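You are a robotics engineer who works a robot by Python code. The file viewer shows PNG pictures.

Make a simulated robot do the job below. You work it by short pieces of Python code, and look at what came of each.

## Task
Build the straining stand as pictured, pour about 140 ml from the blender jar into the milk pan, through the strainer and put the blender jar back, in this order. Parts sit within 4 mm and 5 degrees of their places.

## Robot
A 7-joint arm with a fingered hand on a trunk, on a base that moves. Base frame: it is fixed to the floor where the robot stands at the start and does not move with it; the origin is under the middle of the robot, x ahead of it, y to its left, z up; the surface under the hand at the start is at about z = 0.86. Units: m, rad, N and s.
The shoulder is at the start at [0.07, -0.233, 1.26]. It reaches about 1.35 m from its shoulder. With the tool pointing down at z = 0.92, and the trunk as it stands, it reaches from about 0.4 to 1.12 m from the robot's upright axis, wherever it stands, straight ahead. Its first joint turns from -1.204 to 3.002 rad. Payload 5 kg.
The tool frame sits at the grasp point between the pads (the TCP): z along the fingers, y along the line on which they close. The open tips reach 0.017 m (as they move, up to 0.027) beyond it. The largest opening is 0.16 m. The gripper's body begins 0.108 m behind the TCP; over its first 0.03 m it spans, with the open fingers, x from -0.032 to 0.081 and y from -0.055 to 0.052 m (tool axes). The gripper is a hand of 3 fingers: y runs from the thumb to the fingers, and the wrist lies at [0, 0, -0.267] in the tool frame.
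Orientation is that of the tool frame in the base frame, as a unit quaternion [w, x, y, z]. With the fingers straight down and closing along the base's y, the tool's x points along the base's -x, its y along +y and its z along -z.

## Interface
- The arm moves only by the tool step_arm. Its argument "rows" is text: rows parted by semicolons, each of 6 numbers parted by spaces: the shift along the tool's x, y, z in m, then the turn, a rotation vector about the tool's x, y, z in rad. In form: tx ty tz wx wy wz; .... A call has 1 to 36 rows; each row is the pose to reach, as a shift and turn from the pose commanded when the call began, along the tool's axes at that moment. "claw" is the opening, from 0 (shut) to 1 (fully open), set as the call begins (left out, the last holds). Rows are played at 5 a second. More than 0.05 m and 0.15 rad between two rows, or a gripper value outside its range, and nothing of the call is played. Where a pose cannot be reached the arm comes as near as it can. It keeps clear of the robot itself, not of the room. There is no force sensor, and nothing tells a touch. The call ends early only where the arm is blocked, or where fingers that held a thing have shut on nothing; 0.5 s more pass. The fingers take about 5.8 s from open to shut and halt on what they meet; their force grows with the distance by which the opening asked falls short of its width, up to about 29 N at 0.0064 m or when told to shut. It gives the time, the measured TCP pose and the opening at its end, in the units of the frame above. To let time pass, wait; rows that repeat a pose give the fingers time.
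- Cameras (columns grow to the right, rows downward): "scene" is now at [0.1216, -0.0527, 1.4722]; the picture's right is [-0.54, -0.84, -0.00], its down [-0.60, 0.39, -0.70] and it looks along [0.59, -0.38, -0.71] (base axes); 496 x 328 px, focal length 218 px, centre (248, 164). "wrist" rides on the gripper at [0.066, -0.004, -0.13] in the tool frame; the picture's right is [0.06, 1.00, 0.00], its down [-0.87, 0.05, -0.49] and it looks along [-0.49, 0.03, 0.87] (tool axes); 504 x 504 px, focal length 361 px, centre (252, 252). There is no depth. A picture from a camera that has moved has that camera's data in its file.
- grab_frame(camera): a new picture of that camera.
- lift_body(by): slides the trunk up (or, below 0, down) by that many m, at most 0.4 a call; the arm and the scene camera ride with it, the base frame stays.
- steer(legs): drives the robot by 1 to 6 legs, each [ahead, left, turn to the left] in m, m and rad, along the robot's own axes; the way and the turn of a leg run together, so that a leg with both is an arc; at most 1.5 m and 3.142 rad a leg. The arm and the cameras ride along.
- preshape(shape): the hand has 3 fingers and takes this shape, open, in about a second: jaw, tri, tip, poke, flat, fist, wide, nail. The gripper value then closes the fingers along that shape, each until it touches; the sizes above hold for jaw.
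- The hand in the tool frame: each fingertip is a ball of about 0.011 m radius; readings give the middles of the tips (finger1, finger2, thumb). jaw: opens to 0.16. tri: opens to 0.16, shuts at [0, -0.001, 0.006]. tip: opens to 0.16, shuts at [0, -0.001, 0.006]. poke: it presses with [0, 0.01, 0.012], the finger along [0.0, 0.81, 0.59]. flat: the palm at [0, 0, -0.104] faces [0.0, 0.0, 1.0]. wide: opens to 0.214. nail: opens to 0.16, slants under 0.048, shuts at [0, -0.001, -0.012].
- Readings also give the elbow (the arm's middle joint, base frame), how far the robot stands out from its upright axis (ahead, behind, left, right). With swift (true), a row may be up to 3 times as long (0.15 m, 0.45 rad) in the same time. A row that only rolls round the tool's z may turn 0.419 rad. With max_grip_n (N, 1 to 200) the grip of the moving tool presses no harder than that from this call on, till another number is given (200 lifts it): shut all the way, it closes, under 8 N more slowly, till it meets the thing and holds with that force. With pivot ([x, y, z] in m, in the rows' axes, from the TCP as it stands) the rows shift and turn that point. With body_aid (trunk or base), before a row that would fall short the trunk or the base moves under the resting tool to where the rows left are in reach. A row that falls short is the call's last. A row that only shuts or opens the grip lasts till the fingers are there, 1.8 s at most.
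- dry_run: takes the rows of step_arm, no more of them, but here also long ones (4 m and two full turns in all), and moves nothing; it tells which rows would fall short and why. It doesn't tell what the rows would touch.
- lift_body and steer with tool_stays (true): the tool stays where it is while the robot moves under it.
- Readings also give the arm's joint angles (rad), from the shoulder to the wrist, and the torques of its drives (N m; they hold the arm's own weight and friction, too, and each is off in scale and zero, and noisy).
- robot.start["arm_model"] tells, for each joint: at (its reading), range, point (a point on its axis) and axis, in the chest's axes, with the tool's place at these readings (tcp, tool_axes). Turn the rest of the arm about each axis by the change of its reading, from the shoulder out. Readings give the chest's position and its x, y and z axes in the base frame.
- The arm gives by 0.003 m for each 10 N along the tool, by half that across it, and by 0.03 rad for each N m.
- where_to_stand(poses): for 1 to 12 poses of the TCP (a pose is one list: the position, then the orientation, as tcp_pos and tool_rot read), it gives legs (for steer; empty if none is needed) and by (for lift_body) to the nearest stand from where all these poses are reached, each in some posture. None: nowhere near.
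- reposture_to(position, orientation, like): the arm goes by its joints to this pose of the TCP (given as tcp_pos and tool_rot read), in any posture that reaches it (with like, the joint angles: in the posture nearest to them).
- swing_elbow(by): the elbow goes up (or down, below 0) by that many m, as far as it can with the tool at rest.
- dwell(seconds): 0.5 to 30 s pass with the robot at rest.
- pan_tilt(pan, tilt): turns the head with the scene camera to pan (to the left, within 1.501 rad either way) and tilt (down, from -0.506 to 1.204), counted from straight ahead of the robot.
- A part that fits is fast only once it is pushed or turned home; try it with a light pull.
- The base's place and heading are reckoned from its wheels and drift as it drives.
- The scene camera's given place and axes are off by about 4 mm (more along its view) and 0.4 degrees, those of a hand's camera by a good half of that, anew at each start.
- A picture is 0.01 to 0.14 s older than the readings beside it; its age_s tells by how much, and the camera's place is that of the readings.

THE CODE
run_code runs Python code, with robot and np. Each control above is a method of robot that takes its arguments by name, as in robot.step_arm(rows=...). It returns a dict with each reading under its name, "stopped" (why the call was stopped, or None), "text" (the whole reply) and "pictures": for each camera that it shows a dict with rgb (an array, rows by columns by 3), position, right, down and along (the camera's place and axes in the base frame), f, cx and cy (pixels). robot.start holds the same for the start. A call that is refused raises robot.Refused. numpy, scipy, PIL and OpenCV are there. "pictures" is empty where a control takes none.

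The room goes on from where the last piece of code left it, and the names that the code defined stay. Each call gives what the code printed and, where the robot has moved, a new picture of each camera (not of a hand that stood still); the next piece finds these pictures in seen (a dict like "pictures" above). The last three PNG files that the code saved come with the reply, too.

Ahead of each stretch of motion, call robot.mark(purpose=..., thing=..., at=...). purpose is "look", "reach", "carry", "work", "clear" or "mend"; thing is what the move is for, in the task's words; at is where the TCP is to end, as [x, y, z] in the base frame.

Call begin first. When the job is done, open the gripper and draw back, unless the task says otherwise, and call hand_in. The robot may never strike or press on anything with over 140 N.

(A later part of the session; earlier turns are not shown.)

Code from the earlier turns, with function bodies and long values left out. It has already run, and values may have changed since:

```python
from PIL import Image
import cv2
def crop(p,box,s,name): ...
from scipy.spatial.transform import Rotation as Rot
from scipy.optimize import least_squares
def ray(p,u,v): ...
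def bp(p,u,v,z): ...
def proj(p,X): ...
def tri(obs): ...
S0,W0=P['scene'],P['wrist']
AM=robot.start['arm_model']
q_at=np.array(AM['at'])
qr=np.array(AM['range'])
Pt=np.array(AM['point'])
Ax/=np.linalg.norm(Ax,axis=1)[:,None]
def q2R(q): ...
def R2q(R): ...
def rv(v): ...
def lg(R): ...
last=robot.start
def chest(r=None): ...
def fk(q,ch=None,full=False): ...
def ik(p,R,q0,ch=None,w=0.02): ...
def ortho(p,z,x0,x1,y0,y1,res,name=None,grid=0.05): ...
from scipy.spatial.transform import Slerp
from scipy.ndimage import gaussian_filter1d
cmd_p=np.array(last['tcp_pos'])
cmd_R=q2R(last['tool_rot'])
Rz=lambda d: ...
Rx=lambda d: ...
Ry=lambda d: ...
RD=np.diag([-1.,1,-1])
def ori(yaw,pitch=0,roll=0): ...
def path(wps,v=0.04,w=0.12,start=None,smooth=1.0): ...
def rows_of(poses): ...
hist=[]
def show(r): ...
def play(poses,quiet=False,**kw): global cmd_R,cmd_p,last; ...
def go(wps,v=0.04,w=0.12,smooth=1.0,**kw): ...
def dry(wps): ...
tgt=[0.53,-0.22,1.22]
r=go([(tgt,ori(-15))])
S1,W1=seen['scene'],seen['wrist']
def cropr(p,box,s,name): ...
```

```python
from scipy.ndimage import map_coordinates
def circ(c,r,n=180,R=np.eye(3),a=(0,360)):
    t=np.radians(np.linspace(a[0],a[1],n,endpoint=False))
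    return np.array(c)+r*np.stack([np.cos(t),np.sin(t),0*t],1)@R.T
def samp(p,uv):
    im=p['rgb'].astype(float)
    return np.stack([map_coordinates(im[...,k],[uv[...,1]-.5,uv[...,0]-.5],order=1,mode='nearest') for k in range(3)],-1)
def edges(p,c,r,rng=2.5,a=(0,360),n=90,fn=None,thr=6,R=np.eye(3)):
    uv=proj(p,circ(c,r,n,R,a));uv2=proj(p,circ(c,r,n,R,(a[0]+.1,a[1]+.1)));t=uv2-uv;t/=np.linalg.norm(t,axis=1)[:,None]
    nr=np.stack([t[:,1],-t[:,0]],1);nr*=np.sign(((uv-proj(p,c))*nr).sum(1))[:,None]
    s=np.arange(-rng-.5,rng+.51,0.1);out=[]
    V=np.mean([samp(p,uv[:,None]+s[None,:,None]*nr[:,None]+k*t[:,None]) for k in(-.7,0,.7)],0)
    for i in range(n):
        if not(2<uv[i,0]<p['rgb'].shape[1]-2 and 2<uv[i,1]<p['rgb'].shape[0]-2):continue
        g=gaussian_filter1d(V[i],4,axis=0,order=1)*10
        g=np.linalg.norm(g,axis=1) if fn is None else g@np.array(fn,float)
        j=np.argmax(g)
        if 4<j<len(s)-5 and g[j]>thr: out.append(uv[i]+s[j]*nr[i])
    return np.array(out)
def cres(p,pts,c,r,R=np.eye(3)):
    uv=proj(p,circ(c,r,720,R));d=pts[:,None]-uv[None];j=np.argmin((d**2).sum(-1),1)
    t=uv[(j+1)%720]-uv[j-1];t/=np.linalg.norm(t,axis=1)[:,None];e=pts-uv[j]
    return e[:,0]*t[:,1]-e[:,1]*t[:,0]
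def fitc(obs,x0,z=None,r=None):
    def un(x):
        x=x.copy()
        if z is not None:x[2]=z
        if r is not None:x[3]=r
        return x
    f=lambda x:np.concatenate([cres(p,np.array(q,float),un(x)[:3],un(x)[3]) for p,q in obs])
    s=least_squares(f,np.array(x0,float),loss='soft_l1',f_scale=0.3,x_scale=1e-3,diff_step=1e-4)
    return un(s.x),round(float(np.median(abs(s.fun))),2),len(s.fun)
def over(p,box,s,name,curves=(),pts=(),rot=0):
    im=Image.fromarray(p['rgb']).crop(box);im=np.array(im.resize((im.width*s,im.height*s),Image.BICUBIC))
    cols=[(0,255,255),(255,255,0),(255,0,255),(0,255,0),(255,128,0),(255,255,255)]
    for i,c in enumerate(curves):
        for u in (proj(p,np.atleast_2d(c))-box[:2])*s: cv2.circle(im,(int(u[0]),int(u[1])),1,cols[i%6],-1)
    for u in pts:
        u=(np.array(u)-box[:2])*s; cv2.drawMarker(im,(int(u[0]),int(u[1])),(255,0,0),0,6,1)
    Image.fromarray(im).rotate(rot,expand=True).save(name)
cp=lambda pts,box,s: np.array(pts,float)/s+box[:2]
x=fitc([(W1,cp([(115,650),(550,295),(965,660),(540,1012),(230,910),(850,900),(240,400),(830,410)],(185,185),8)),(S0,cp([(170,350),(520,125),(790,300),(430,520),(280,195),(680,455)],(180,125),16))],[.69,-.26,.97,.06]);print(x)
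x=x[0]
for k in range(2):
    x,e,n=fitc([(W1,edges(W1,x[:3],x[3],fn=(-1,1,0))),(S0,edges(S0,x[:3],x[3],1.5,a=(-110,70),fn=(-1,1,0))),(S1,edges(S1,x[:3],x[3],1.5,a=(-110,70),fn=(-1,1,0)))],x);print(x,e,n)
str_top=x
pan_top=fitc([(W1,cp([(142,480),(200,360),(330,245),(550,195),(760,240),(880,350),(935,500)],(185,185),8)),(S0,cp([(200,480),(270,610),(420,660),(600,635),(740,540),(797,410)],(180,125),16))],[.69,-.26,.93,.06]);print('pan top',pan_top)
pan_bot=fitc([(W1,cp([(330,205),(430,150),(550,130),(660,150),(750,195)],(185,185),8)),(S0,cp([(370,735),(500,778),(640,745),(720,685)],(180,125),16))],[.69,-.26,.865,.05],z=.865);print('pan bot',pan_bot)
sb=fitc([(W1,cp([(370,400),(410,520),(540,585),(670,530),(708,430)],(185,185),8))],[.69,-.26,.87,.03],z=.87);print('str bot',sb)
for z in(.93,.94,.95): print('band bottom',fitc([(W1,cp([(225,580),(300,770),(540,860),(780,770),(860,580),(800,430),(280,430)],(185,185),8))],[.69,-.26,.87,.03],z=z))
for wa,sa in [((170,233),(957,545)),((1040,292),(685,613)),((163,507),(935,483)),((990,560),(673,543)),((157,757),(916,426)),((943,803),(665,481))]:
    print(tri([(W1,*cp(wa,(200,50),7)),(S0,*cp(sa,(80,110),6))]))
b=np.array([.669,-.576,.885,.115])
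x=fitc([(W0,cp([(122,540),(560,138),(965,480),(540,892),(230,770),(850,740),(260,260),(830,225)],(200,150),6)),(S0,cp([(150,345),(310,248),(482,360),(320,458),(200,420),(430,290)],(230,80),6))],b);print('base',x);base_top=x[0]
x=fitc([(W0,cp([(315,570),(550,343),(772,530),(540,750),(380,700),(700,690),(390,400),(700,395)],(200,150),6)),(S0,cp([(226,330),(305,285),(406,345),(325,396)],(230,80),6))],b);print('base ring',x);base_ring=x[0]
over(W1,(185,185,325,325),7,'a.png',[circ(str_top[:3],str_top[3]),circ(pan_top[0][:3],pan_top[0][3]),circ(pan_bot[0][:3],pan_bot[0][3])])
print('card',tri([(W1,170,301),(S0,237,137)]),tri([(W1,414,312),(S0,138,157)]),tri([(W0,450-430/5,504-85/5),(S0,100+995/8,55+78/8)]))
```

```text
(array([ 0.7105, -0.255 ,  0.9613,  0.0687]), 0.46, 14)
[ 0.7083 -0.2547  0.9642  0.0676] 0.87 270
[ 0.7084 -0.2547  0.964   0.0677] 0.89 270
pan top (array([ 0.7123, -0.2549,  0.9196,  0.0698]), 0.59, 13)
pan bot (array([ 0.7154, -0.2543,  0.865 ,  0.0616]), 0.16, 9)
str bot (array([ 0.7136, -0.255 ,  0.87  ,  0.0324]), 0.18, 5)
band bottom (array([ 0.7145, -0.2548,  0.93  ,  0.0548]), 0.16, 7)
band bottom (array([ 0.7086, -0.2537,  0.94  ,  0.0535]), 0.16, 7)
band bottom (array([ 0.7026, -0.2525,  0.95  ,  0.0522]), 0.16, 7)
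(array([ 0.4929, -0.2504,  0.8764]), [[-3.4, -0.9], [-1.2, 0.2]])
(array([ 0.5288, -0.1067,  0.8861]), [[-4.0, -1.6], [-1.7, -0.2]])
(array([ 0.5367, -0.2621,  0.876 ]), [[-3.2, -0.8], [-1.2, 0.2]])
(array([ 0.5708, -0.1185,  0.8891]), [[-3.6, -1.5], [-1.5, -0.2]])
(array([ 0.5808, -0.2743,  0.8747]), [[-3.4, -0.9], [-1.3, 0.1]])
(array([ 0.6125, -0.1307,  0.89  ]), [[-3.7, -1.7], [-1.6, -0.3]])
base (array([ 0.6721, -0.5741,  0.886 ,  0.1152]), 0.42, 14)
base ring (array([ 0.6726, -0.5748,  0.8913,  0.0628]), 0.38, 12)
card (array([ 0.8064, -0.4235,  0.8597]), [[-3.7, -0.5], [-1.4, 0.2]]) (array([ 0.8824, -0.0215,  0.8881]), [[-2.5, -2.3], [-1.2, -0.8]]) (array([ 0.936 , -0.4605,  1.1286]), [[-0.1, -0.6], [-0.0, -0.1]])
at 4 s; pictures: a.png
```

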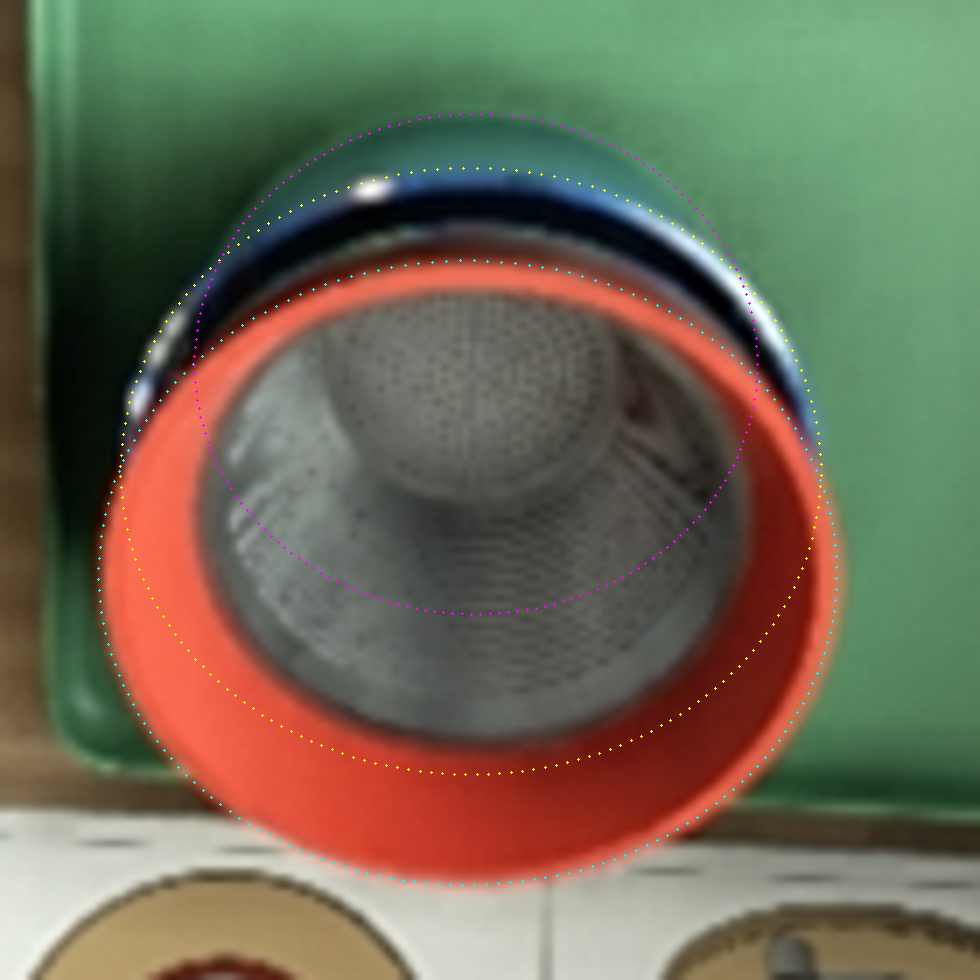

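```python
crop(W1,(0,170,230,410),5,'a.png')
crop(W0,(210,170,450,410),5,'b.png')
a=ortho(W0,0.86,0.3,0.95,-0.7,-0.2,0.001);b=ortho(W1,0.86,0.3,0.95,-0.7,-0.2,0.001);c=ortho(S0,0.86,0.3,0.95,-0.7,-0.2,0.001)
Image.fromarray(np.hstack([a,b,c])).save('c.png')
g=robot.grab_frame(camera='wrist');p=g['pictures']['wrist'];print({k:v for k,v in p.items() if k!='rgb'},g['text'])
print(np.abs(p['rgb'].astype(int)-W1['rgb']).mean())
def lineedge(p,a,b,n=30,rng=4):
    a=np.array(a,float);b=np.array(b,float);t=(b-a)/np.linalg.norm(b-a);nr=np.array([t[1],-t[0]]);s=np.arange(-rng,rng,.1);o=[]
    for k in np.linspace(0,1,n):
        c=a+(b-a)*k;V=np.mean([samp(p,c+s[:,None]*nr+j*t) for j in(-2,-1,0,1,2)],0)
        o.append(s[np.argmax(np.linalg.norm(gaussian_filter1d(V,5,axis=0,order=1),axis=1))])
    return np.array(o)
print(lineedge(W0,(61,305),(88,5)).round(1))
print(lineedge(W1,(169,305),(140,490)).round(1))
print(lineedge(S0,(90,265),(405,177),rng=3).round(1))
```

```text
{'position': array([ 0.4626, -0.2066,  1.3555]), 'right': array([0.1925, 0.9813, 0.0007]), 'down': array([ 0.852 , -0.1674,  0.4961]), 'along': array([ 0.4869, -0.0949, -0.8683]), 'f': 360.6, 'cx': 252.0, 'cy': 252.0, 'age_s': 0.123} taken
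13.2327438691526
[ 2.3  1.4  1.7  1.5  1.7  1.4  1.7  1.6  1.7  1.6  1.6  1.4  1.8  1.5  1.6  1.8  1.8  1.9  1.7  1.7  1.9  2.   1.7  1.6  1.8  1.1  1.5 -3.   0.9
  0.9]
[-0.1 -0.1 -0.2 -0.2 -0.3 -0.3 -0.3 -0.3 -0.4 -0.4 -0.4 -0.4 -0.4 -0.2 -0.3 -0.2 -0.2 -0.2 -0.1 -0.1 -0.1 -0.1 -0.1 -0.1 -0.1 -0.1 -0.1 -0.1 -0.1
 -0.1]
[ 1.7  1.5  2.   1.5  2.2  1.1  1.2  0.9 -0.1  0.2 -1.6 -1.6 -1.5 -1.4 -2.5 -2.5 -2.4 -2.4 -2.3 -2.3 -2.3 -2.3 -2.3 -2.2 -2.1 -2.  -1.7 -1.4 -1.3
 -1.4]
at 4 s; pictures: a.png, b.png, c.png
```

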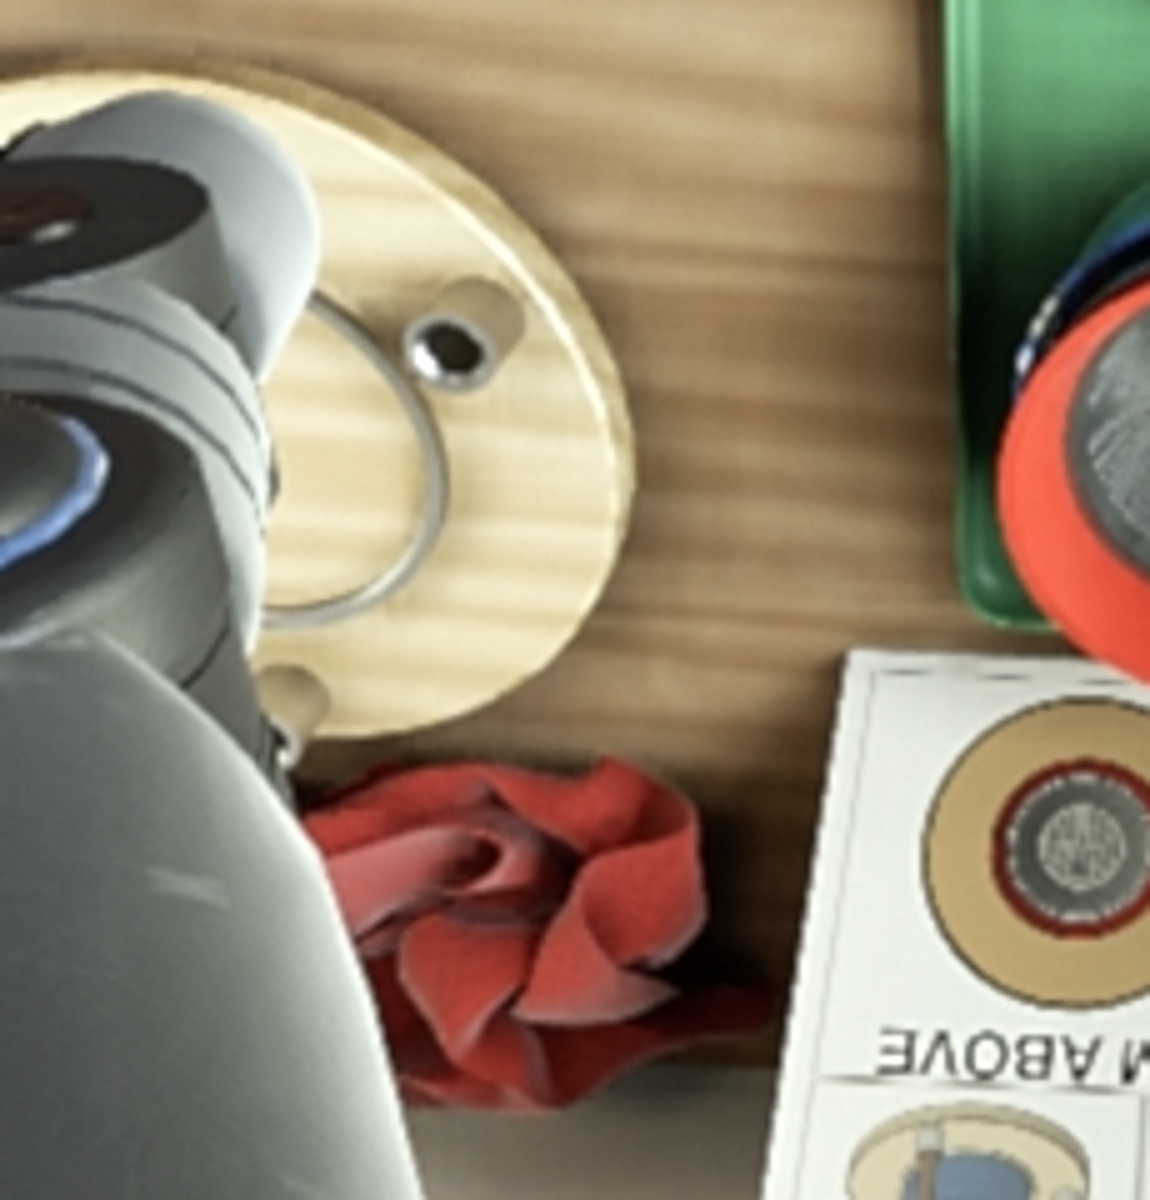

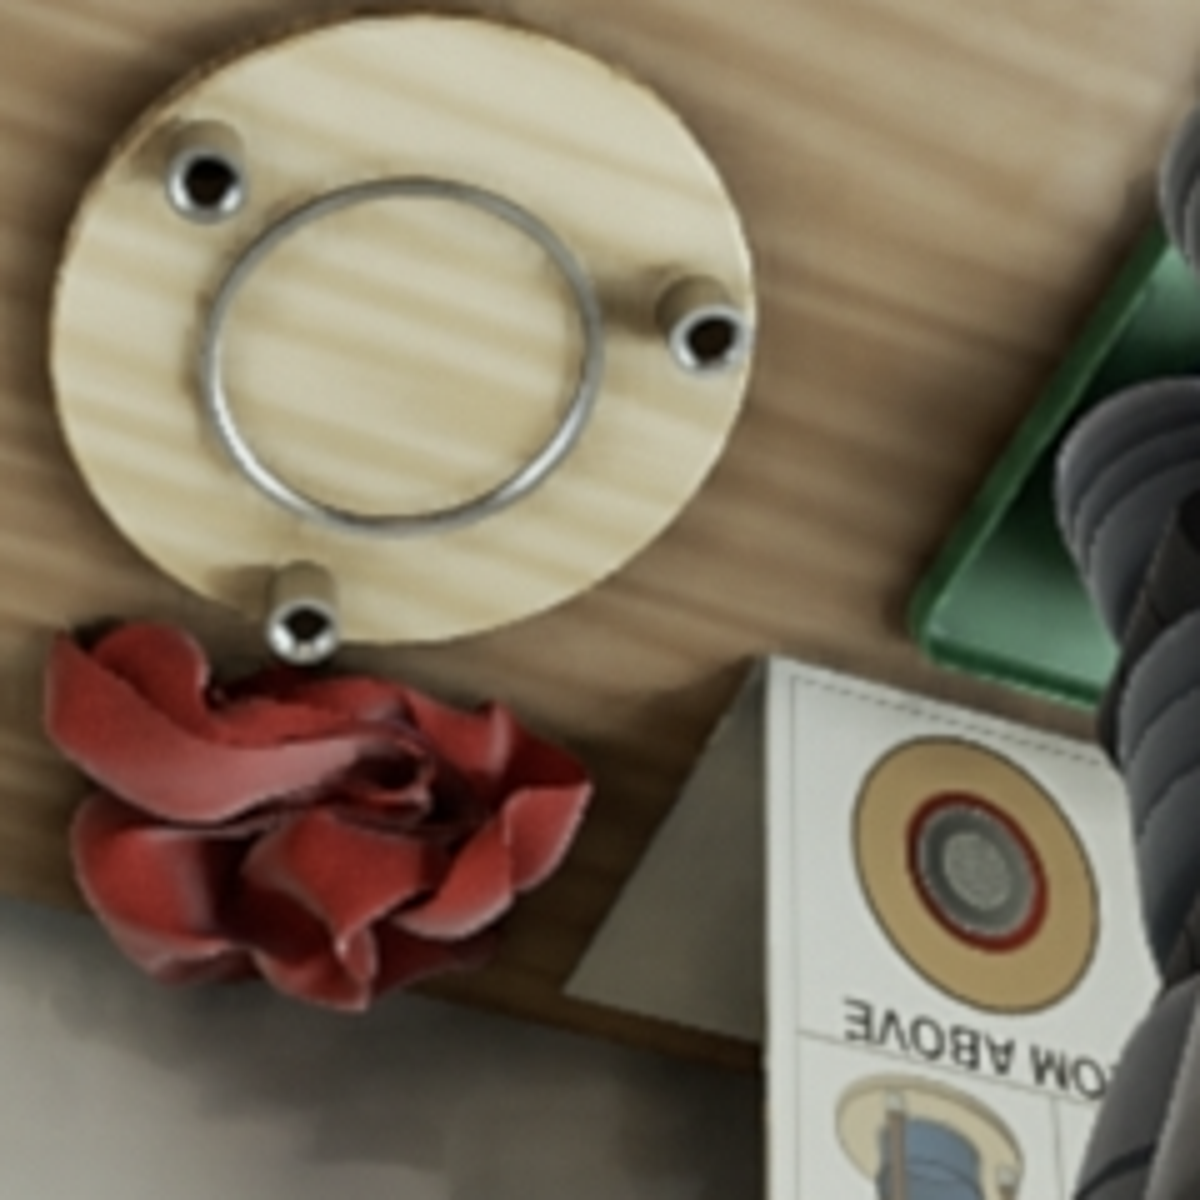

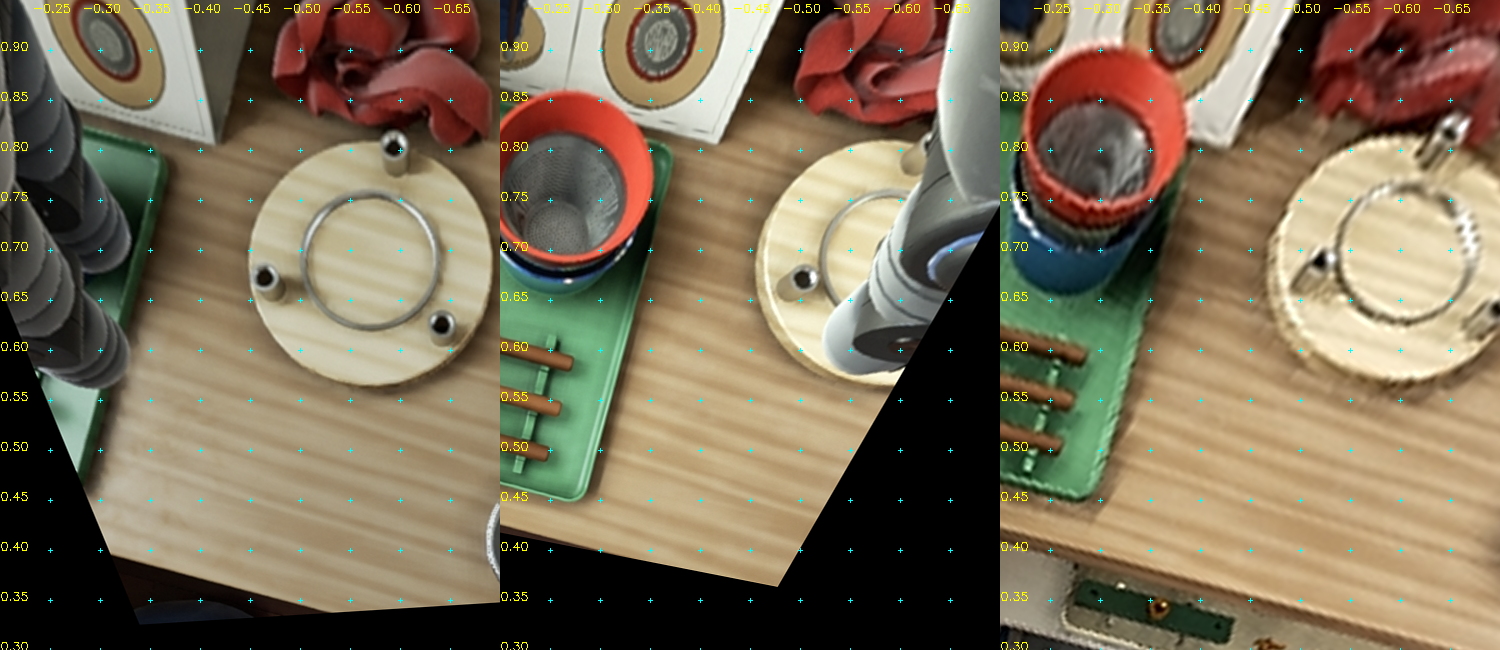

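```python
Image.fromarray(np.hstack([W1['rgb'],p['rgb']])).save('a.png')
A=lambda *x: tuple(cp(x,(0,170),5));B=lambda *x: tuple(cp(x,(210,170),5))
feat={'sockL':[(W1,*A(449,352)),(W0,*B(708,341)),(S0,230+232/6,80+381/6)],
'cardBR':[(W1,*A(849,651)),(W0,*B(772,656)),(S0,80+941/6,110+163/6)],
'above':[(W1,*A(1082,845)),(W0,*B(977,868))],
'cloth1':[(W1,*A(680,992))],
'cardline':[(W1,*A(819,1078)),(W0,*B(799,1030))],
'sockF':[(W0,*B(303,627)),(S0,230+263/6,80+237/6)],
'sockR':[(W0,*B(206,185)),(S0,230+460/6,80+332/6)],
'cardTR':[(W0,450-430/5,504-85/5),(S0,100+995/8,55+78/8)]}
for i,(wa,sa) in enumerate([((170,233),(957,545)),((1040,292),(685,613)),((163,507),(935,483)),((990,560),(673,543)),((157,757),(916,426)),((943,803),(665,481))]):
    feat['rod%d'%i]=[(W1,*cp(wa,(200,50),7)),(S0,*cp(sa,(80,110),6))]
feat.pop('cloth1')
for k in('sockL','cardBR','above','cardline'):print(k,tri(feat[k][:2]))
cal={'w':np.zeros(6),'s':np.zeros(6)}
def cc(p,cal_=None):
    c=(cal_ or cal)['w' if p['f']>300 else 's'];p=p.get('raw',p)
    M=np.stack([p['right'],p['down'],p['along']],1);M2=M@rv(c[3:])
    return dict(p,position=p['position']+M@c[:3],right=M2[:,0],down=M2[:,1],along=M2[:,2],raw=p)
def bundle(feat):
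    ks=list(feat);X0=np.concatenate([tri(feat[k])[0] for k in ks])
    def f(x):
        c={'w':x[:6],'s':x[6:12]};o=[x[:3]/.0015,x[3:6]/.003,x[6:9]/.003,x[9:12]/.005];ch={}
        for i,k in enumerate(ks):
            for p,u,v in feat[k]:
                if id(p) not in ch: ch[id(p)]=cc(p,c)
                o.append((proj(ch[id(p)],x[12+3*i:15+3*i])-[u,v])/0.4)
        return np.concatenate(o)
    s=least_squares(f,np.r_[np.zeros(12),X0],loss='soft_l1',x_scale=1e-3)
    cal['w']=s.x[:6];cal['s']=s.x[6:12];print(cal)
    for k in ks: print(k,tri([(cc(p),u,v) for p,u,v in feat[k]]))
bundle(feat)
w1,s0,s1,w0=cc(W1),cc(S0),cc(S1),cc(W0)
x=str_top
for k in range(3):
    x,e,n=fitc([(w1,edges(w1,x[:3],x[3],fn=(-1,1,0))),(s0,edges(s0,x[:3],x[3],1.5,a=(-110,70),fn=(-1,1,0))),(s1,edges(s1,x[:3],x[3],1.5,a=(-110,70),fn=(-1,1,0)))],x)
print(x,e,n);str_top=x
print(fitc([(w1,cp([(142,480),(200,360),(330,245),(550,195),(760,240),(880,350),(935,500)],(185,185),8)),(s0,cp([(200,480),(270,610),(420,660),(600,635),(740,540),(797,410)],(180,125),16))],[.69,-.26,.93,.06]))
print(fitc([(w1,cp([(370,400),(410,520),(540,585),(670,530),(708,430)],(185,185),8))],[.69,-.26,.87,.03],z=.873), bp(w1,*cp((540,428),(185,185),8),.873))
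```

```text
sockL (array([ 0.6536, -0.4791,  0.9011]), [[-0.1, -0.4], [-0.1, 0.3]])
cardBR (array([ 0.8036, -0.4155,  0.8637]), [[-0.0, -0.3], [-0.0, 0.2]])
above (array([ 0.8559, -0.3423,  0.9174]), [[-0.0, -0.3], [-0.0, 0.3]])
cardline (array([ 0.8744, -0.4232,  0.9814]), [[-0.0, -0.5], [0.0, 0.4]])
{'w': array([-0.0009, -0.0002,  0.0001, -0.001 , -0.0011,  0.0017]), 's': array([-0.0024, -0.0005, -0.0007, -0.0022, -0.0073,  0.0044])}
sockL (array([ 0.6536, -0.4808,  0.9017]), [[-0.2, 0.1], [0.0, 0.0], [-0.0, 0.1]])
cardBR (array([ 0.8038, -0.4175,  0.8634]), [[-0.0, -0.2], [-0.1, -0.2], [-0.1, -0.1]])
above (array([ 0.8565, -0.3443,  0.9175]), [[0.0, -0.1], [-0.0, 0.0]])
cardline (array([ 0.8747, -0.4252,  0.9816]), [[0.0, -0.2], [-0.0, 0.1]])
sockF (array([ 0.7741, -0.6001,  0.9033]), [[0.2, 0.9], [0.2, 0.3]])
sockR (array([ 0.6086, -0.6444,  0.9029]), [[-0.1, -0.4], [-0.1, -0.1]])
cardTR (array([ 0.9477, -0.4586,  1.1238]), [[-0.0, 0.1], [0.0, 0.0]])
rod0 (array([ 0.4949, -0.2473,  0.8757]), [[0.4, 0.1], [0.2, -0.0]])
rod1 (array([ 0.532 , -0.1031,  0.8826]), [[-0.5, -0.2], [-0.2, -0.0]])
rod2 (array([ 0.5388, -0.259 ,  0.8751]), [[0.4, 0.1], [0.2, -0.0]])
rod3 (array([ 0.5746, -0.1149,  0.8852]), [[-0.2, -0.1], [-0.1, -0.0]])
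rod4 (array([ 0.5832, -0.2714,  0.8735]), [[0.1, 0.0], [0.1, -0.0]])
rod5 (array([ 0.6171, -0.1272,  0.8853]), [[-0.4, -0.2], [-0.2, -0.0]])
[ 0.71   -0.2559  0.9621  0.0682] 0.1 270
(array([ 0.7131, -0.256 ,  0.9187,  0.0701]), 0.18, 13)
(array([ 0.7122, -0.2563,  0.873 ,  0.0322]), 0.18, 5) [ 0.7104 -0.2556  0.873 ]
at 4 s; pictures: a.png
```

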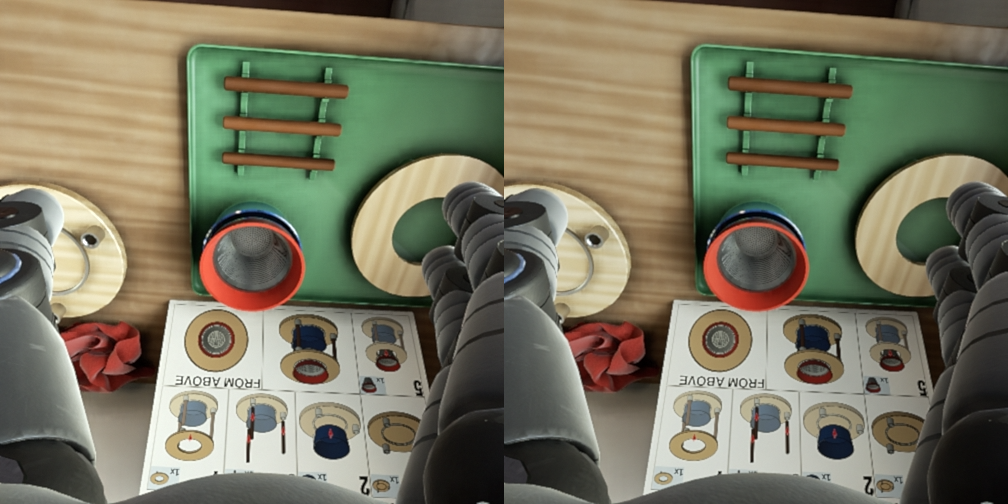

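```python
J=lambda pts: cp(pts,(70,0),6)
x=fitc([(w0,J([(298,230),(380,10),(375,480),(520,620),(660,658),(830,595),(930,450),(953,310),(900,140),(805,5)])),(s0,cp([(737,330),(800,293),(900,320),(945,380),(880,422),(790,398)],(230,80),6))],[.41,-.77,.98,.06]);print('jar top',x);jar_top=x[0]
for z in(.89,.90,.91,.92,.93):print(fitc([(w0,J([(460,260),(520,110),(670,35),(840,130),(922,330),(860,490),(710,558),(530,460)]))],[.41,-.77,.9,.06],z=z))
print('jar bottom',fitc([(s0,cp([(712,490),(740,517),(790,531),(835,520)],(230,80),6))],[.41,-.77,.86,.04],z=.861))
x=fitc([(s0,cp([(162,490),(230,370),(430,288),(560,340),(565,425),(460,540),(290,593),(190,555)],(80,110),6)),(w1,[(352,240),(375,187),(445,155),(400,294),(362,272),(485,162)])],[.75,0,.89,.115]);print('ring',x)
x=fitc([(s0,cp([(272,455),(320,385),(410,357),(470,400),(420,480),(330,504)],(80,110),6)),(w1,[(392,237),(405,210),(435,197),(402,259),(420,265)])],[.75,0,.89,.055]);print('ring in',x)
sock={'L':np.array([.6536,-.4808]),'F':np.array([.7741,-.6001]),'R':np.array([.6086,-.6444])}
qn=np.array(last['joint angles'])
def track(wps,q=None,start=None,ch=None):
    q=np.array(last['joint angles']) if q is None else q;em=0
    for p_,R_ in path(wps,v=.08,w=.25,start=start):
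        q,e=ik(p_,R_,q+0.05*(qr.mean(1)-q),ch);em=max(em,e)
    return q,em
for k,yaws in(('L',(0,25)),('R',(-15,0,90)),('F',(50,75,90))):
    for y in yaws:
        wp=[([*sock[k],.967],ori(y,90))]
        q,e=track(wp);pts=fk(q,full=True)[2]
        print(k,y,q.round(2),round(e,3),'elbow',pts[3].round(2),'j5',pts[4].round(2),'j6',pts[5].round(2));dry(wp)
```

```text
jar top (array([ 0.4076, -0.7373,  0.978 ,  0.0569]), 0.36, 16)
(array([ 0.4081, -0.7397,  0.89  ,  0.0482]), 0.26, 8)
(array([ 0.4079, -0.7381,  0.9   ,  0.0472]), 0.26, 8)
(array([ 0.4077, -0.7365,  0.91  ,  0.0463]), 0.26, 8)
(array([ 0.4076, -0.7349,  0.92  ,  0.0454]), 0.26, 8)
(array([ 0.4074, -0.7333,  0.93  ,  0.0445]), 0.26, 8)
jar bottom (array([ 0.4094, -0.7464,  0.861 ,  0.0423]), 0.07, 4)
ring (array([0.7419, 0.    , 0.8909, 0.1123]), 0.44, 14)
ring in (array([0.7418, 0.0004, 0.8908, 0.0553]), 0.15, 11)
L 0 [-0.19  1.48 -0.7   2.31  1.03 -0.42 -0.7 ] 0.537 elbow [ 0.09 -0.79  1.18] j5 [ 0.3  -0.51  0.94] j6 [ 0.39 -0.48  0.97]
would fall short: row 1 (row 1: joint 2, 4 at its end (1 is at the shoulder); short by 0.277 m and 1.169 rad; another posture of the arm reaches the last pose; with body_aid the robot looks for a place from which the rows are in reach)
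fingertips at the last pose, as now bent (base frame): [[0.66, -0.389, 0.956], [0.659, -0.389, 0.986], [0.659, -0.571, 0.971]]
L 25 [ 0.02  1.67 -0.94  2.14  0.84  0.08 -0.35] 0.233 elbow [ 0.09 -0.79  1.29] j5 [ 0.32 -0.63  0.97] j6 [ 0.41 -0.59  0.97]
would fall short: row 1 (row 1: joint 4 at its end (1 is at the shoulder); short by 0.276 m and 1.204 rad; another posture of the arm reaches the last pose; with body_aid the robot looks for a place from which the rows are in reach)
fingertips at the last pose, as now bent (base frame): [[0.621, -0.395, 0.956], [0.621, -0.395, 0.986], [0.697, -0.561, 0.971]]
R -15 [ 0.22  1.65 -1.27  2.23  1.28 -0.52 -0.57] 0.483 elbow [ 0.08 -0.79  1.27] j5 [ 0.26 -0.59  0.94] j6 [ 0.35 -0.58  0.97]
would fall short: row 1 (row 1: joint 4 at its end (1 is at the shoulder); short by 0.374 m and 1.169 rad; another posture of the arm reaches the last pose; with body_aid the robot looks for a place from which the rows are in reach)
fingertips at the last pose, as now bent (base frame): [[0.638, -0.558, 0.956], [0.638, -0.558, 0.986], [0.59, -0.733, 0.971]]
R 0 [ 0.16  1.75 -1.26  2.13  1.15 -0.22 -0.33] 0.33 elbow [ 0.07 -0.79  1.33] j5 [ 0.25 -0.66  0.96] j6 [ 0.34 -0.64  0.97]
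would fall short: row 1 (row 1: joint 4 at its end (1 is at the shoulder); short by 0.374 m and 1.187 rad; another posture of the arm reaches the last pose; with body_aid the robot looks for a place from which the rows are in reach)
fingertips at the last pose, as now bent (base frame): [[0.615, -0.553, 0.956], [0.615, -0.553, 0.986], [0.614, -0.735, 0.971]]
R 90 [ 1.61  1.39 -2.15  1.24 -0.49  1.78 -1.02] 0.008 elbow [ 0.2  -0.78  1.25] j5 [ 0.56 -0.89  1.05] j6 [ 0.61 -0.91  0.97]
would fall short: row 1 (row 1: the arm can't take that pose from this posture; short by 0.039 m and 0.175 rad; another posture of the arm reaches the last pose; with body_aid the robot looks for a place from which the rows are in reach)
fingertips at the last pose, as now bent (base frame): [[0.519, -0.637, 0.955], [0.519, -0.637, 0.985], [0.701, -0.638, 0.971]]
F 50 [-0.01  1.1   0.11  1.48 -0.65  0.83 -0.74] 0.0 elbow [ 0.11 -0.73  1.01] j5 [ 0.52 -0.82  1.01] j6 [ 0.6  -0.8   0.97]
every row is in reach
fingertips at the last pose, as now bent (base frame): [[0.709, -0.536, 0.956], [0.709, -0.536, 0.986], [0.848, -0.654, 0.972]]
F 75 [ 0.91  1.25 -1.11  1.12 -0.71  1.44 -0.95] 0.001 elbow [ 0.25 -0.75  1.15] j5 [ 0.65 -0.86  1.04] j6 [ 0.71 -0.86  0.97]
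every row is in reach
fingertips at the last pose, as now bent (base frame): [[0.689, -0.57, 0.956], [0.689, -0.57, 0.986], [0.864, -0.618, 0.972]]
F 90 [ 1.36  1.12 -1.81  0.92 -0.47  1.81 -0.89] 0.001 elbow [ 0.34 -0.72  1.19] j5 [ 0.72 -0.84  1.04] j6 [ 0.77 -0.87  0.97]
every row is in reach
fingertips at the last pose, as now bent (base frame): [[0.684, -0.593, 0.956], [0.684, -0.593, 0.986], [0.866, -0.594, 0.972]]
at 4 s; pictures: scene, wrist
```

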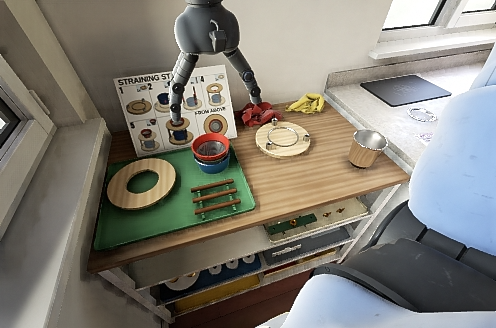

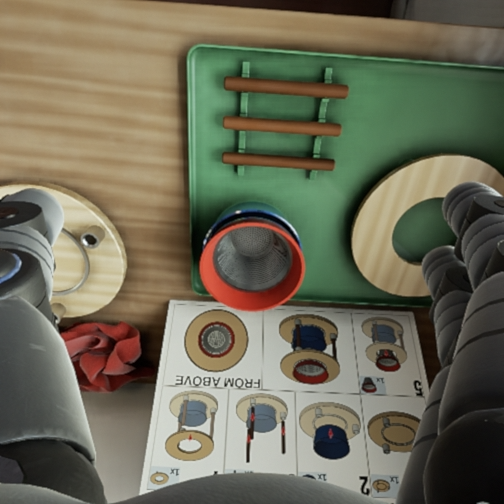

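```python
def ikf(p,R,q0,ch=None,it=60):
    q=np.clip(np.array(q0,float),qr[:,0],qr[:,1])
    for i in range(it):
        pp,RR,pts,ax=fk(q,ch,True)
        e=np.r_[p-pp,0.3*cv2.Rodrigues(R@RR.T)[0].ravel()]
        n=np.linalg.norm(e)
        if n<2e-4:break
        Jm=np.vstack([np.cross(ax,pp-pts).T,0.3*ax.T]);fr=np.ones(7)
        for k in range(3):
            Jf=Jm*fr;dq=Jf.T@np.linalg.solve(Jf@Jf.T+1e-4*np.eye(6),e)
            bad=((q<=qr[:,0]+1e-6)&(dq<0))|((q>=qr[:,1]-1e-6)&(dq>0))
            if not bad.any():break
            fr[bad]=0
        q=np.clip(q+dq*min(1,0.3/abs(dq).max()),qr[:,0],qr[:,1])
    return q,n
rng=np.random.default_rng(0)
def sols(p,R,ch=None,n=40):
    o=[]
    for i in range(n):
        q,e=ikf(np.array(p),R,rng.uniform(qr[:,0],qr[:,1]),ch,40)
        if e<1e-3:o.append(q)
    return sorted(o,key=lambda q:fk(q,ch,True)[2][3][2])
def rep(nm,p,R,ch=None,k=4):
    o=sols(p,R,ch);print(nm,len(o))
    for i in np.unique(np.linspace(0,len(o)-1,k).astype(int)) if o else []:
        pts=fk(o[i],ch,True)[2];print('    ',o[i].round(2),'el',pts[3].round(2),'j5',pts[4].round(2))
for back in(0,0.2):
    ch=(chest()[0]+[-back,0,0],chest()[1]);print('=====',back)
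    rep('rod pick',[.556,-.17,.886],ori(75),ch)
    rep('rod pick flip',[.556,-.2,.886],ori(-105),ch)
    for k,yaws in(('L',(15,40)),('R',(-15,90)),('F',(60,))):
        for y in yaws: rep(k+str(y),[*sock[k],.967],ori(y,90),ch)
```

```text
===== 0
code10:15: RuntimeWarning: divide by zero encountered in scalar divide
  q=np.clip(q+dq*min(1,0.3/abs(dq).max()),qr[:,0],qr[:,1])
rod pick 9
     [ 1.66  0.76 -1.71  2.3  -1.47 -0.01  0.22] el [ 0.5  -0.59  1.29] j5 [ 0.56 -0.17  1.25]
     [-1.15  2.48  0.99  2.31 -1.12  0.04  0.25] el [ 0.5  -0.55  1.43] j5 [ 0.55 -0.17  1.25]
     [-1.01  2.57  0.79  2.31 -0.94  0.06  0.26] el [ 0.5  -0.51  1.49] j5 [ 0.55 -0.17  1.25]
     [ 2.26  0.43 -2.57  2.32 -0.7   0.08  0.29] el [ 0.49 -0.45  1.57] j5 [ 0.55 -0.17  1.25]
rod pick flip 5
     [ 2.09  0.68 -2.3   2.32 -1.03  0.05 -2.94] el [ 0.48 -0.56  1.46] j5 [ 0.55 -0.2   1.25]
     [ 2.19  0.59 -2.45  2.32 -0.88  0.06 -2.93] el [ 0.48 -0.52  1.51] j5 [ 0.55 -0.2   1.25]
     [-0.94  2.57  0.67  2.32 -0.85  0.07 -2.93] el [ 0.48 -0.52  1.52] j5 [ 0.55 -0.2   1.25]
     [-0.94  2.57  0.66  2.32 -0.85  0.07 -2.93] el [ 0.48 -0.52  1.52] j5 [ 0.55 -0.2   1.25]
L15 20
     [ 0.08  0.04  1.01  2.2  -1.37 -0.22 -0.89] el [ 0.13 -0.29  0.7 ] j5 [ 0.31 -0.59  0.95]
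     [-0.65  0.89  0.38  2.24 -0.02 -0.06 -0.65] el [-0.11 -0.67  0.97] j5 [ 0.31 -0.58  0.96]
     [ 0.77  1.62 -1.67  2.22  0.86 -0.12 -0.46] el [ 0.08 -0.79  1.25] j5 [ 0.31 -0.58  0.96]
     [-0.97  1.99 -0.3   2.2   1.4  -0.23 -0.39] el [ 0.27 -0.75  1.35] j5 [ 0.31 -0.59  0.96]
L40 29
     [ 0.04  0.36  0.86  1.95 -1.46  0.18 -0.88] el [ 0.11 -0.46  0.75] j5 [ 0.37 -0.7   0.98]
     [ 2.82  2.45 -2.55  2.   -0.84  0.38 -0.74] el [-0.03 -0.61  0.85] j5 [ 0.37 -0.69  0.99]
     [ 1.52  1.67 -2.23  2.01  0.53  0.44 -0.31] el [ 0.04 -0.79  1.24] j5 [ 0.36 -0.68  0.98]
     [-0.4   1.74 -0.54  2.    0.86  0.38 -0.2 ] el [ 0.13 -0.79  1.32] j5 [ 0.36 -0.68  0.97]
R-15 21
     [ 0.18 -0.09  1.23  2.23 -1.15 -0.49 -1.1 ] el [ 0.18 -0.22  0.71] j5 [ 0.27 -0.57  0.93]
     [-0.66  0.68  0.49  2.26  0.15 -0.37 -0.8 ] el [-0.16 -0.6   0.9 ] j5 [ 0.26 -0.58  0.94]
     [ 0.34  1.65 -1.38  2.23  1.27 -0.51 -0.57] el [ 0.08 -0.79  1.27] j5 [ 0.26 -0.59  0.94]
     [ 2.59  1.42  2.55  2.22  1.41 -0.54 -0.55] el [ 0.13 -0.79  1.3 ] j5 [ 0.26 -0.59  0.94]
R90 14
     [ 0.25  1.17 -0.43  1.15  1.    2.01  0.75] el [ 0.16 -0.74  1.04] j5 [ 0.55 -0.87  0.91]
     [ 0.6   1.41 -1.07  1.25  0.39  1.77 -0.09] el [ 0.16 -0.78  1.17] j5 [ 0.52 -0.89  0.98]
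     [ 1.43  1.43 -1.95  1.26 -0.3   1.76 -0.81] el [ 0.18 -0.78  1.23] j5 [ 0.54 -0.89  1.03]
     [ 1.85  1.25 -2.54  1.17 -0.9   1.91 -1.55] el [ 0.27 -0.76  1.28] j5 [ 0.61 -0.88  1.06]
F60 17
     [ 0.35  0.91  0.2   1.18 -1.47  0.73 -1.27] el [ 0.22 -0.68  0.96] j5 [ 0.59 -0.88  1.03]
     [ 0.33  1.33 -0.59  1.39 -0.07  1.12 -0.4 ] el [ 0.15 -0.77  1.13] j5 [ 0.55 -0.83  1.  ]
     [ 1.01  1.39 -1.57  1.36  0.59  1.08  0.04] el [ 0.19 -0.78  1.19] j5 [ 0.55 -0.83  0.96]
     [ 1.59  1.27 -2.47  1.25  1.19  0.91  0.42] el [ 0.26 -0.76  1.24] j5 [ 0.55 -0.85  0.94]
===== 0.2
rod pick 6
     [ 1.64  0.64 -1.71  1.79 -1.47  0.04 -0.16] el [ 0.34 -0.54  1.29] j5 [ 0.55 -0.17  1.25]
     [ 1.64  0.64 -1.71  1.79 -1.47  0.04 -0.16] el [ 0.34 -0.54  1.29] j5 [ 0.55 -0.17  1.25]
     [ 1.73  0.63 -1.83  1.8  -1.38  0.09 -0.15] el [ 0.34 -0.53  1.33] j5 [ 0.55 -0.17  1.25]
     [ 2.17  0.36 -2.57  1.86 -0.71  0.34  0.06] el [ 0.33 -0.41  1.53] j5 [ 0.53 -0.16  1.24]
rod pick flip 6
     [ 1.65  0.69 -1.71  1.79 -1.47  0.04  2.94] el [ 0.33 -0.56  1.29] j5 [ 0.55 -0.2   1.25]
     [ 1.65  0.69 -1.72  1.8  -1.46  0.04  2.94] el [ 0.33 -0.56  1.29] j5 [ 0.55 -0.2   1.25]
     [ 1.67  0.69 -1.74  1.8  -1.45  0.05  2.94] el [ 0.33 -0.56  1.3 ] j5 [ 0.55 -0.2   1.25]
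     [ 1.81  0.66 -1.95  1.82 -1.3   0.12  2.97] el [ 0.33 -0.54  1.36] j5 [ 0.55 -0.2   1.25]
L15 25
     [ 0.2   0.22  0.61  1.88 -0.97 -0.31 -1.04] el [ 0.01 -0.38  0.73] j5 [ 0.31 -0.59  0.94]
     [ 0.05  1.17 -0.35  1.92  0.2  -0.12 -0.48] el [-0.08 -0.74  1.03] j5 [ 0.31 -0.58  0.96]
     [ 1.5   1.34 -2.21  1.9   0.72 -0.22 -0.23] el [ 0.03 -0.77  1.23] j5 [ 0.31 -0.59  0.96]
     [-1.14  2.28 -0.06  1.85  1.31 -0.48  0.01] el [ 0.22 -0.66  1.38] j5 [ 0.33 -0.61  0.97]
L40 18
     [ 0.39  0.36  0.68  1.56 -1.46 -0.04 -1.07] el [ 0.09 -0.45  0.79] j5 [ 0.38 -0.71  0.96]
     [ 0.12  1.1  -0.2   1.69 -0.24  0.45 -0.52] el [-0.06 -0.73  1.01] j5 [ 0.36 -0.68  0.99]
     [ 0.85  1.36 -1.33  1.68  0.37  0.43 -0.21] el [-0.01 -0.77  1.17] j5 [ 0.36 -0.68  0.98]
     [ 1.78  1.25 -2.57  1.65  0.8   0.33  0.01] el [ 0.07 -0.76  1.27] j5 [ 0.36 -0.69  0.97]
R-15 25
     [ 0.15  0.13  0.69  1.96 -0.51 -0.52 -1.29] el [-0.02 -0.33  0.72] j5 [ 0.27 -0.57  0.92]
     [-0.08  0.53  0.34  1.97 -0.08 -0.46 -1.  ] el [-0.13 -0.53  0.78] j5 [ 0.26 -0.58  0.93]
     [ 1.41  1.41 -2.15  1.94  0.92 -0.67 -0.35] el [-0.01 -0.78  1.22] j5 [ 0.27 -0.61  0.95]
     [ 1.88  0.09  2.57  1.97 -0.3  -1.62  2.39] el [ 0.41 -0.3   1.4 ] j5 [ 0.37 -0.51  1.03]
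R90 10
     [ 1.02  0.98 -1.23  0.61  0.45  2.01  0.14] el [ 0.17 -0.68  1.09] j5 [ 0.52 -0.87  0.96]
     [ 1.09  1.01 -1.39  0.65  0.25  1.95 -0.1 ] el [ 0.17 -0.69  1.12] j5 [ 0.52 -0.88  0.98]
     [ 1.19  1.03 -1.57  0.66 -0.    1.93 -0.38] el [ 0.17 -0.69  1.14] j5 [ 0.53 -0.88  1.  ]
     [ 1.35  0.99 -1.86  0.62 -0.4   1.99 -0.84] el [ 0.2  -0.68  1.17] j5 [ 0.55 -0.87  1.03]
F60 26
     [ 1.13  0.56  2.2   0.05 -1.27 -2.   -2.23] el [ 0.28 -0.55  1.05] j5 [ 0.61 -0.77  0.9 ]
     [ 1.11  0.87 -1.57  0.53  1.06  1.31  0.63] el [ 0.22 -0.64  1.09] j5 [ 0.56 -0.82  0.91]
     [ 1.08  0.96 -1.09  0.71 -0.71  1.27 -0.89] el [ 0.19 -0.67  1.11] j5 [ 0.58 -0.83  1.04]
     [ 1.22  0.84 -1.18  0.43 -1.17  1.37 -1.34] el [ 0.25 -0.62  1.13] j5 [ 0.61 -0.84  1.06]
at 4 s; pictures: none, as the robot has not moved
```

```python
def wpath(p0,R0,p1,R1,n=4,L=0.267):
    w0_=np.array(p0)-L*R0[:,2];w1_=np.array(p1)-L*R1[:,2];sl=Slerp([0,1],Rot.from_matrix([R0,R1]));o=[]
    for t in np.linspace(0,1,n+1)[1:]:
        R=sl(t).as_matrix();o.append((w0_+(w1_-w0_)*t+L*R[:,2],R))
    return o
print('tray edge',bp(w1,186,60,.875),bp(w1,191,280,.875),'table edge',bp(w1,150,4,.86),bp(w1,480,25,.86))
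park=np.array([.480,-.349])
D=ori(-15)
dry([([.71,-.256,1.03],D),([.71,-.256,.961],D),([.71,-.256,1.05],D),([*park,1.03],D),([*park,.955],D)])
for k,y in(('L',15),('R',-20),('R',80),('F',65)):
    a=[([.556,-.17,1.0],ori(75)),([.556,-.17,.886],ori(75)),([.556,-.17,1.05],ori(75))]
    a+=wpath(*a[-1],[*sock[k],1.08],ori(y,90))+[([*sock[k],.967],ori(y,90))]
    print(k,y,[np.round(w[0],2) for w in a[3:]]);dry(a)
```

```text
tray edge [ 0.4618 -0.2862  0.875 ] [ 0.7639 -0.3668  0.875 ] table edge [ 0.3997 -0.3129  0.86  ] [0.4936 0.0571 0.86  ]
every row is in reach
fingertips at the last pose, as now bent (base frame): [[0.489, -0.257, 0.952], [0.518, -0.265, 0.952], [0.456, -0.437, 0.953]]
L 15 [array([ 0.6 , -0.2 ,  1.01]), array([ 0.64, -0.26,  1.01]), array([ 0.66, -0.35,  1.04]), array([ 0.65, -0.48,  1.08]), array([ 0.65, -0.48,  0.97])]
every row is in reach
fingertips at the last pose, as now bent (base frame): [[0.636, -0.391, 0.956], [0.636, -0.391, 0.986], [0.682, -0.567, 0.971]]
R -20 [array([ 0.61, -0.23,  1.02]), array([ 0.66, -0.33,  1.02]), array([ 0.66, -0.48,  1.05]), array([ 0.61, -0.64,  1.08]), array([ 0.61, -0.64,  0.97])]
would fall short: row 6 (row 6: joint 4 at its end (1 is at the shoulder); short by 0.107 m and 0.419 rad; another posture of the arm reaches the last pose; with body_aid the robot looks for a place from which the rows are in reach)
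fingertips at the last pose, as now bent (base frame): [[0.645, -0.561, 0.956], [0.645, -0.561, 0.986], [0.582, -0.731, 0.971]]
R 80 [array([ 0.58, -0.25,  1.01]), array([ 0.6 , -0.35,  1.01]), array([ 0.61, -0.48,  1.04]), array([ 0.61, -0.64,  1.08]), array([ 0.61, -0.64,  0.97])]
every row is in reach
fingertips at the last pose, as now bent (base frame): [[0.521, -0.622, 0.955], [0.521, -0.622, 0.985], [0.7, -0.654, 0.971]]
F 65 [array([ 0.62, -0.24,  1.01]), array([ 0.68, -0.33,  1.01]), array([ 0.73, -0.45,  1.04]), array([ 0.77, -0.6 ,  1.08]), array([ 0.77, -0.6 ,  0.97])]
would fall short: row 8 (row 8: joint 1, 5 at its end (1 is at the shoulder); short by 0.095 m and 0.017 rad; another posture of the arm reaches the last pose; with body_aid the robot looks for a place from which the rows are in reach)
fingertips at the last pose, as now bent (base frame): [[0.695, -0.555, 0.956], [0.695, -0.555, 0.986], [0.86, -0.633, 0.972]]
at 4 s; pictures: scene, wrist
```

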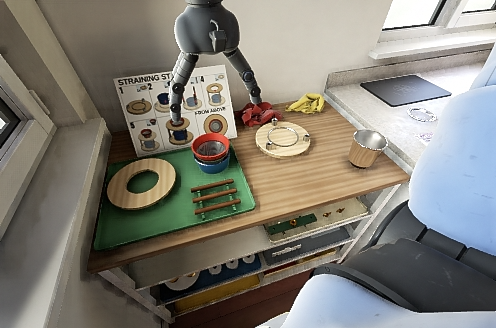

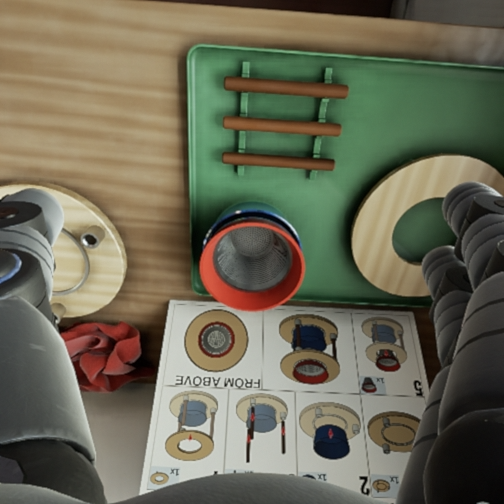

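```python
import time
def sync(pr=False):
    global cmd_p,cmd_R
    L=1.0;M=[];C=[]
    for i in range(3):
        t=[]
        for s in(1,-1):
            v=np.zeros(6);v[i]=s*L
            r=robot.dry_run(rows=' '.join(map(str,v)));t.append(np.mean([vv for kk,vv in r.items() if kk.startswith('fingertips')][0],0))
        M.append((t[0]-t[1])/2/L);C.append((t[0]+t[1])/2)
    R=Rot.from_matrix(np.array(M).T).as_matrix();p=np.mean(C,0)-R@np.mean(last['fingertips'],0)
    if pr:print('cmd shift',(p-cmd_p).round(4),np.degrees(lg(R@cmd_R.T)).round(2),'meas-cmd',(np.array(last['tcp_pos'])-p).round(4),np.degrees(lg(q2R(last['tool_rot'])@R.T)).round(2))
    cmd_p,cmd_R=p,R
t0=time.time(); sync(True); print(time.time()-t0)
robot.mark(purpose='reach',thing='strainer',at=[0.71,-0.256,0.961])
r=go([([.70,-.254,1.07],D),([.710,-.256,1.02],D,.03)])
sync(True)
```

```text
cmd shift [-0.0011  0.0017  0.0031] [-0.02 -0.23  0.03] meas-cmd [-0.0015 -0.001   0.0027] [ 0.08 -0.12  0.15]
3.811692237854004
t 6.3 stopped None tcp [0.7105, -0.2554, 1.0191] err mm [ 0.5  0.6 -0.9] rot err deg [-0.07  0.36  0.18] w 0.16
  q [-0.866, 2.487, 0.817, 1.979, -1.107, 0.387, 1.464] tau [34.13, 11.33, 21.0, -8.6, 0.0, 0.0, -0.17] elbow [0.4367, -0.5537, 1.5391]
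  tips [[0.0157, 0.0891, 0.0054], [-0.0153, 0.09, 0.0062], [0.0, -0.0923, 0.0056]] chest [0.0065, -0.0053, 1.2593] [0.0, -0.0021, -0.001]
cmd shift [0.0002 0.0001 0.0001] [ 0.   -0.    0.01] meas-cmd [ 0.0003  0.0005 -0.001 ] [-0.07  0.36  0.17]
at 6 s; pictures: scene, wrist
```

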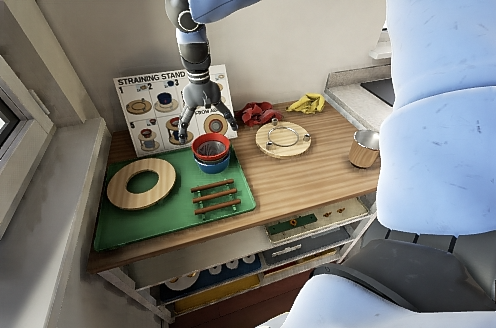

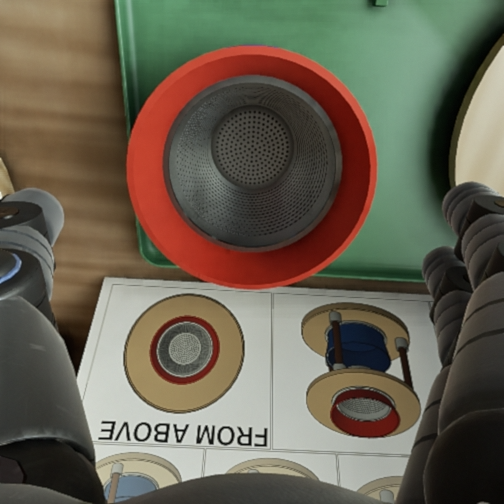

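```python
S2,W2=seen['scene'],seen['wrist'];w2=cc(W2)
x=str_top
for k in range(3):
    x,e,n=fitc([(w1,edges(w1,x[:3],x[3],fn=(-1,1,0))),(w2,edges(w2,x[:3],x[3],4,fn=(-1,1,0)))],x)
print(x,e,n);str_top=x
print('strainer bottom',tri([(w1,*cp((540,428),(185,185),8)),(w2,252.7,147)]))
print('card',tri([(w1,*A(849,651)),(w0,*B(772,656)),(w2,104,278.5)]),tri([(w1,*A(1082,845)),(w0,*B(977,868)),(w2,185,348)]))
cropr(W2,(280,290,430,450),7,'a.png')
crop(S2,(160,0,270,180),6,'b.png')
```

```text
[ 0.7116 -0.2561  0.959   0.0685] 0.2 180
strainer bottom (array([ 0.7082, -0.255 ,  0.8773]), [[0.1, -0.0], [-0.3, 0.0]])
card (array([ 0.8037, -0.4175,  0.8641]), [[-0.1, 0.1], [0.0, -0.0], [0.2, -0.1]]) (array([ 0.8563, -0.3444,  0.9176]), [[-0.1, -0.1], [-0.0, -0.0], [0.1, 0.2]])
at 6 s; pictures: a.png, b.png
```

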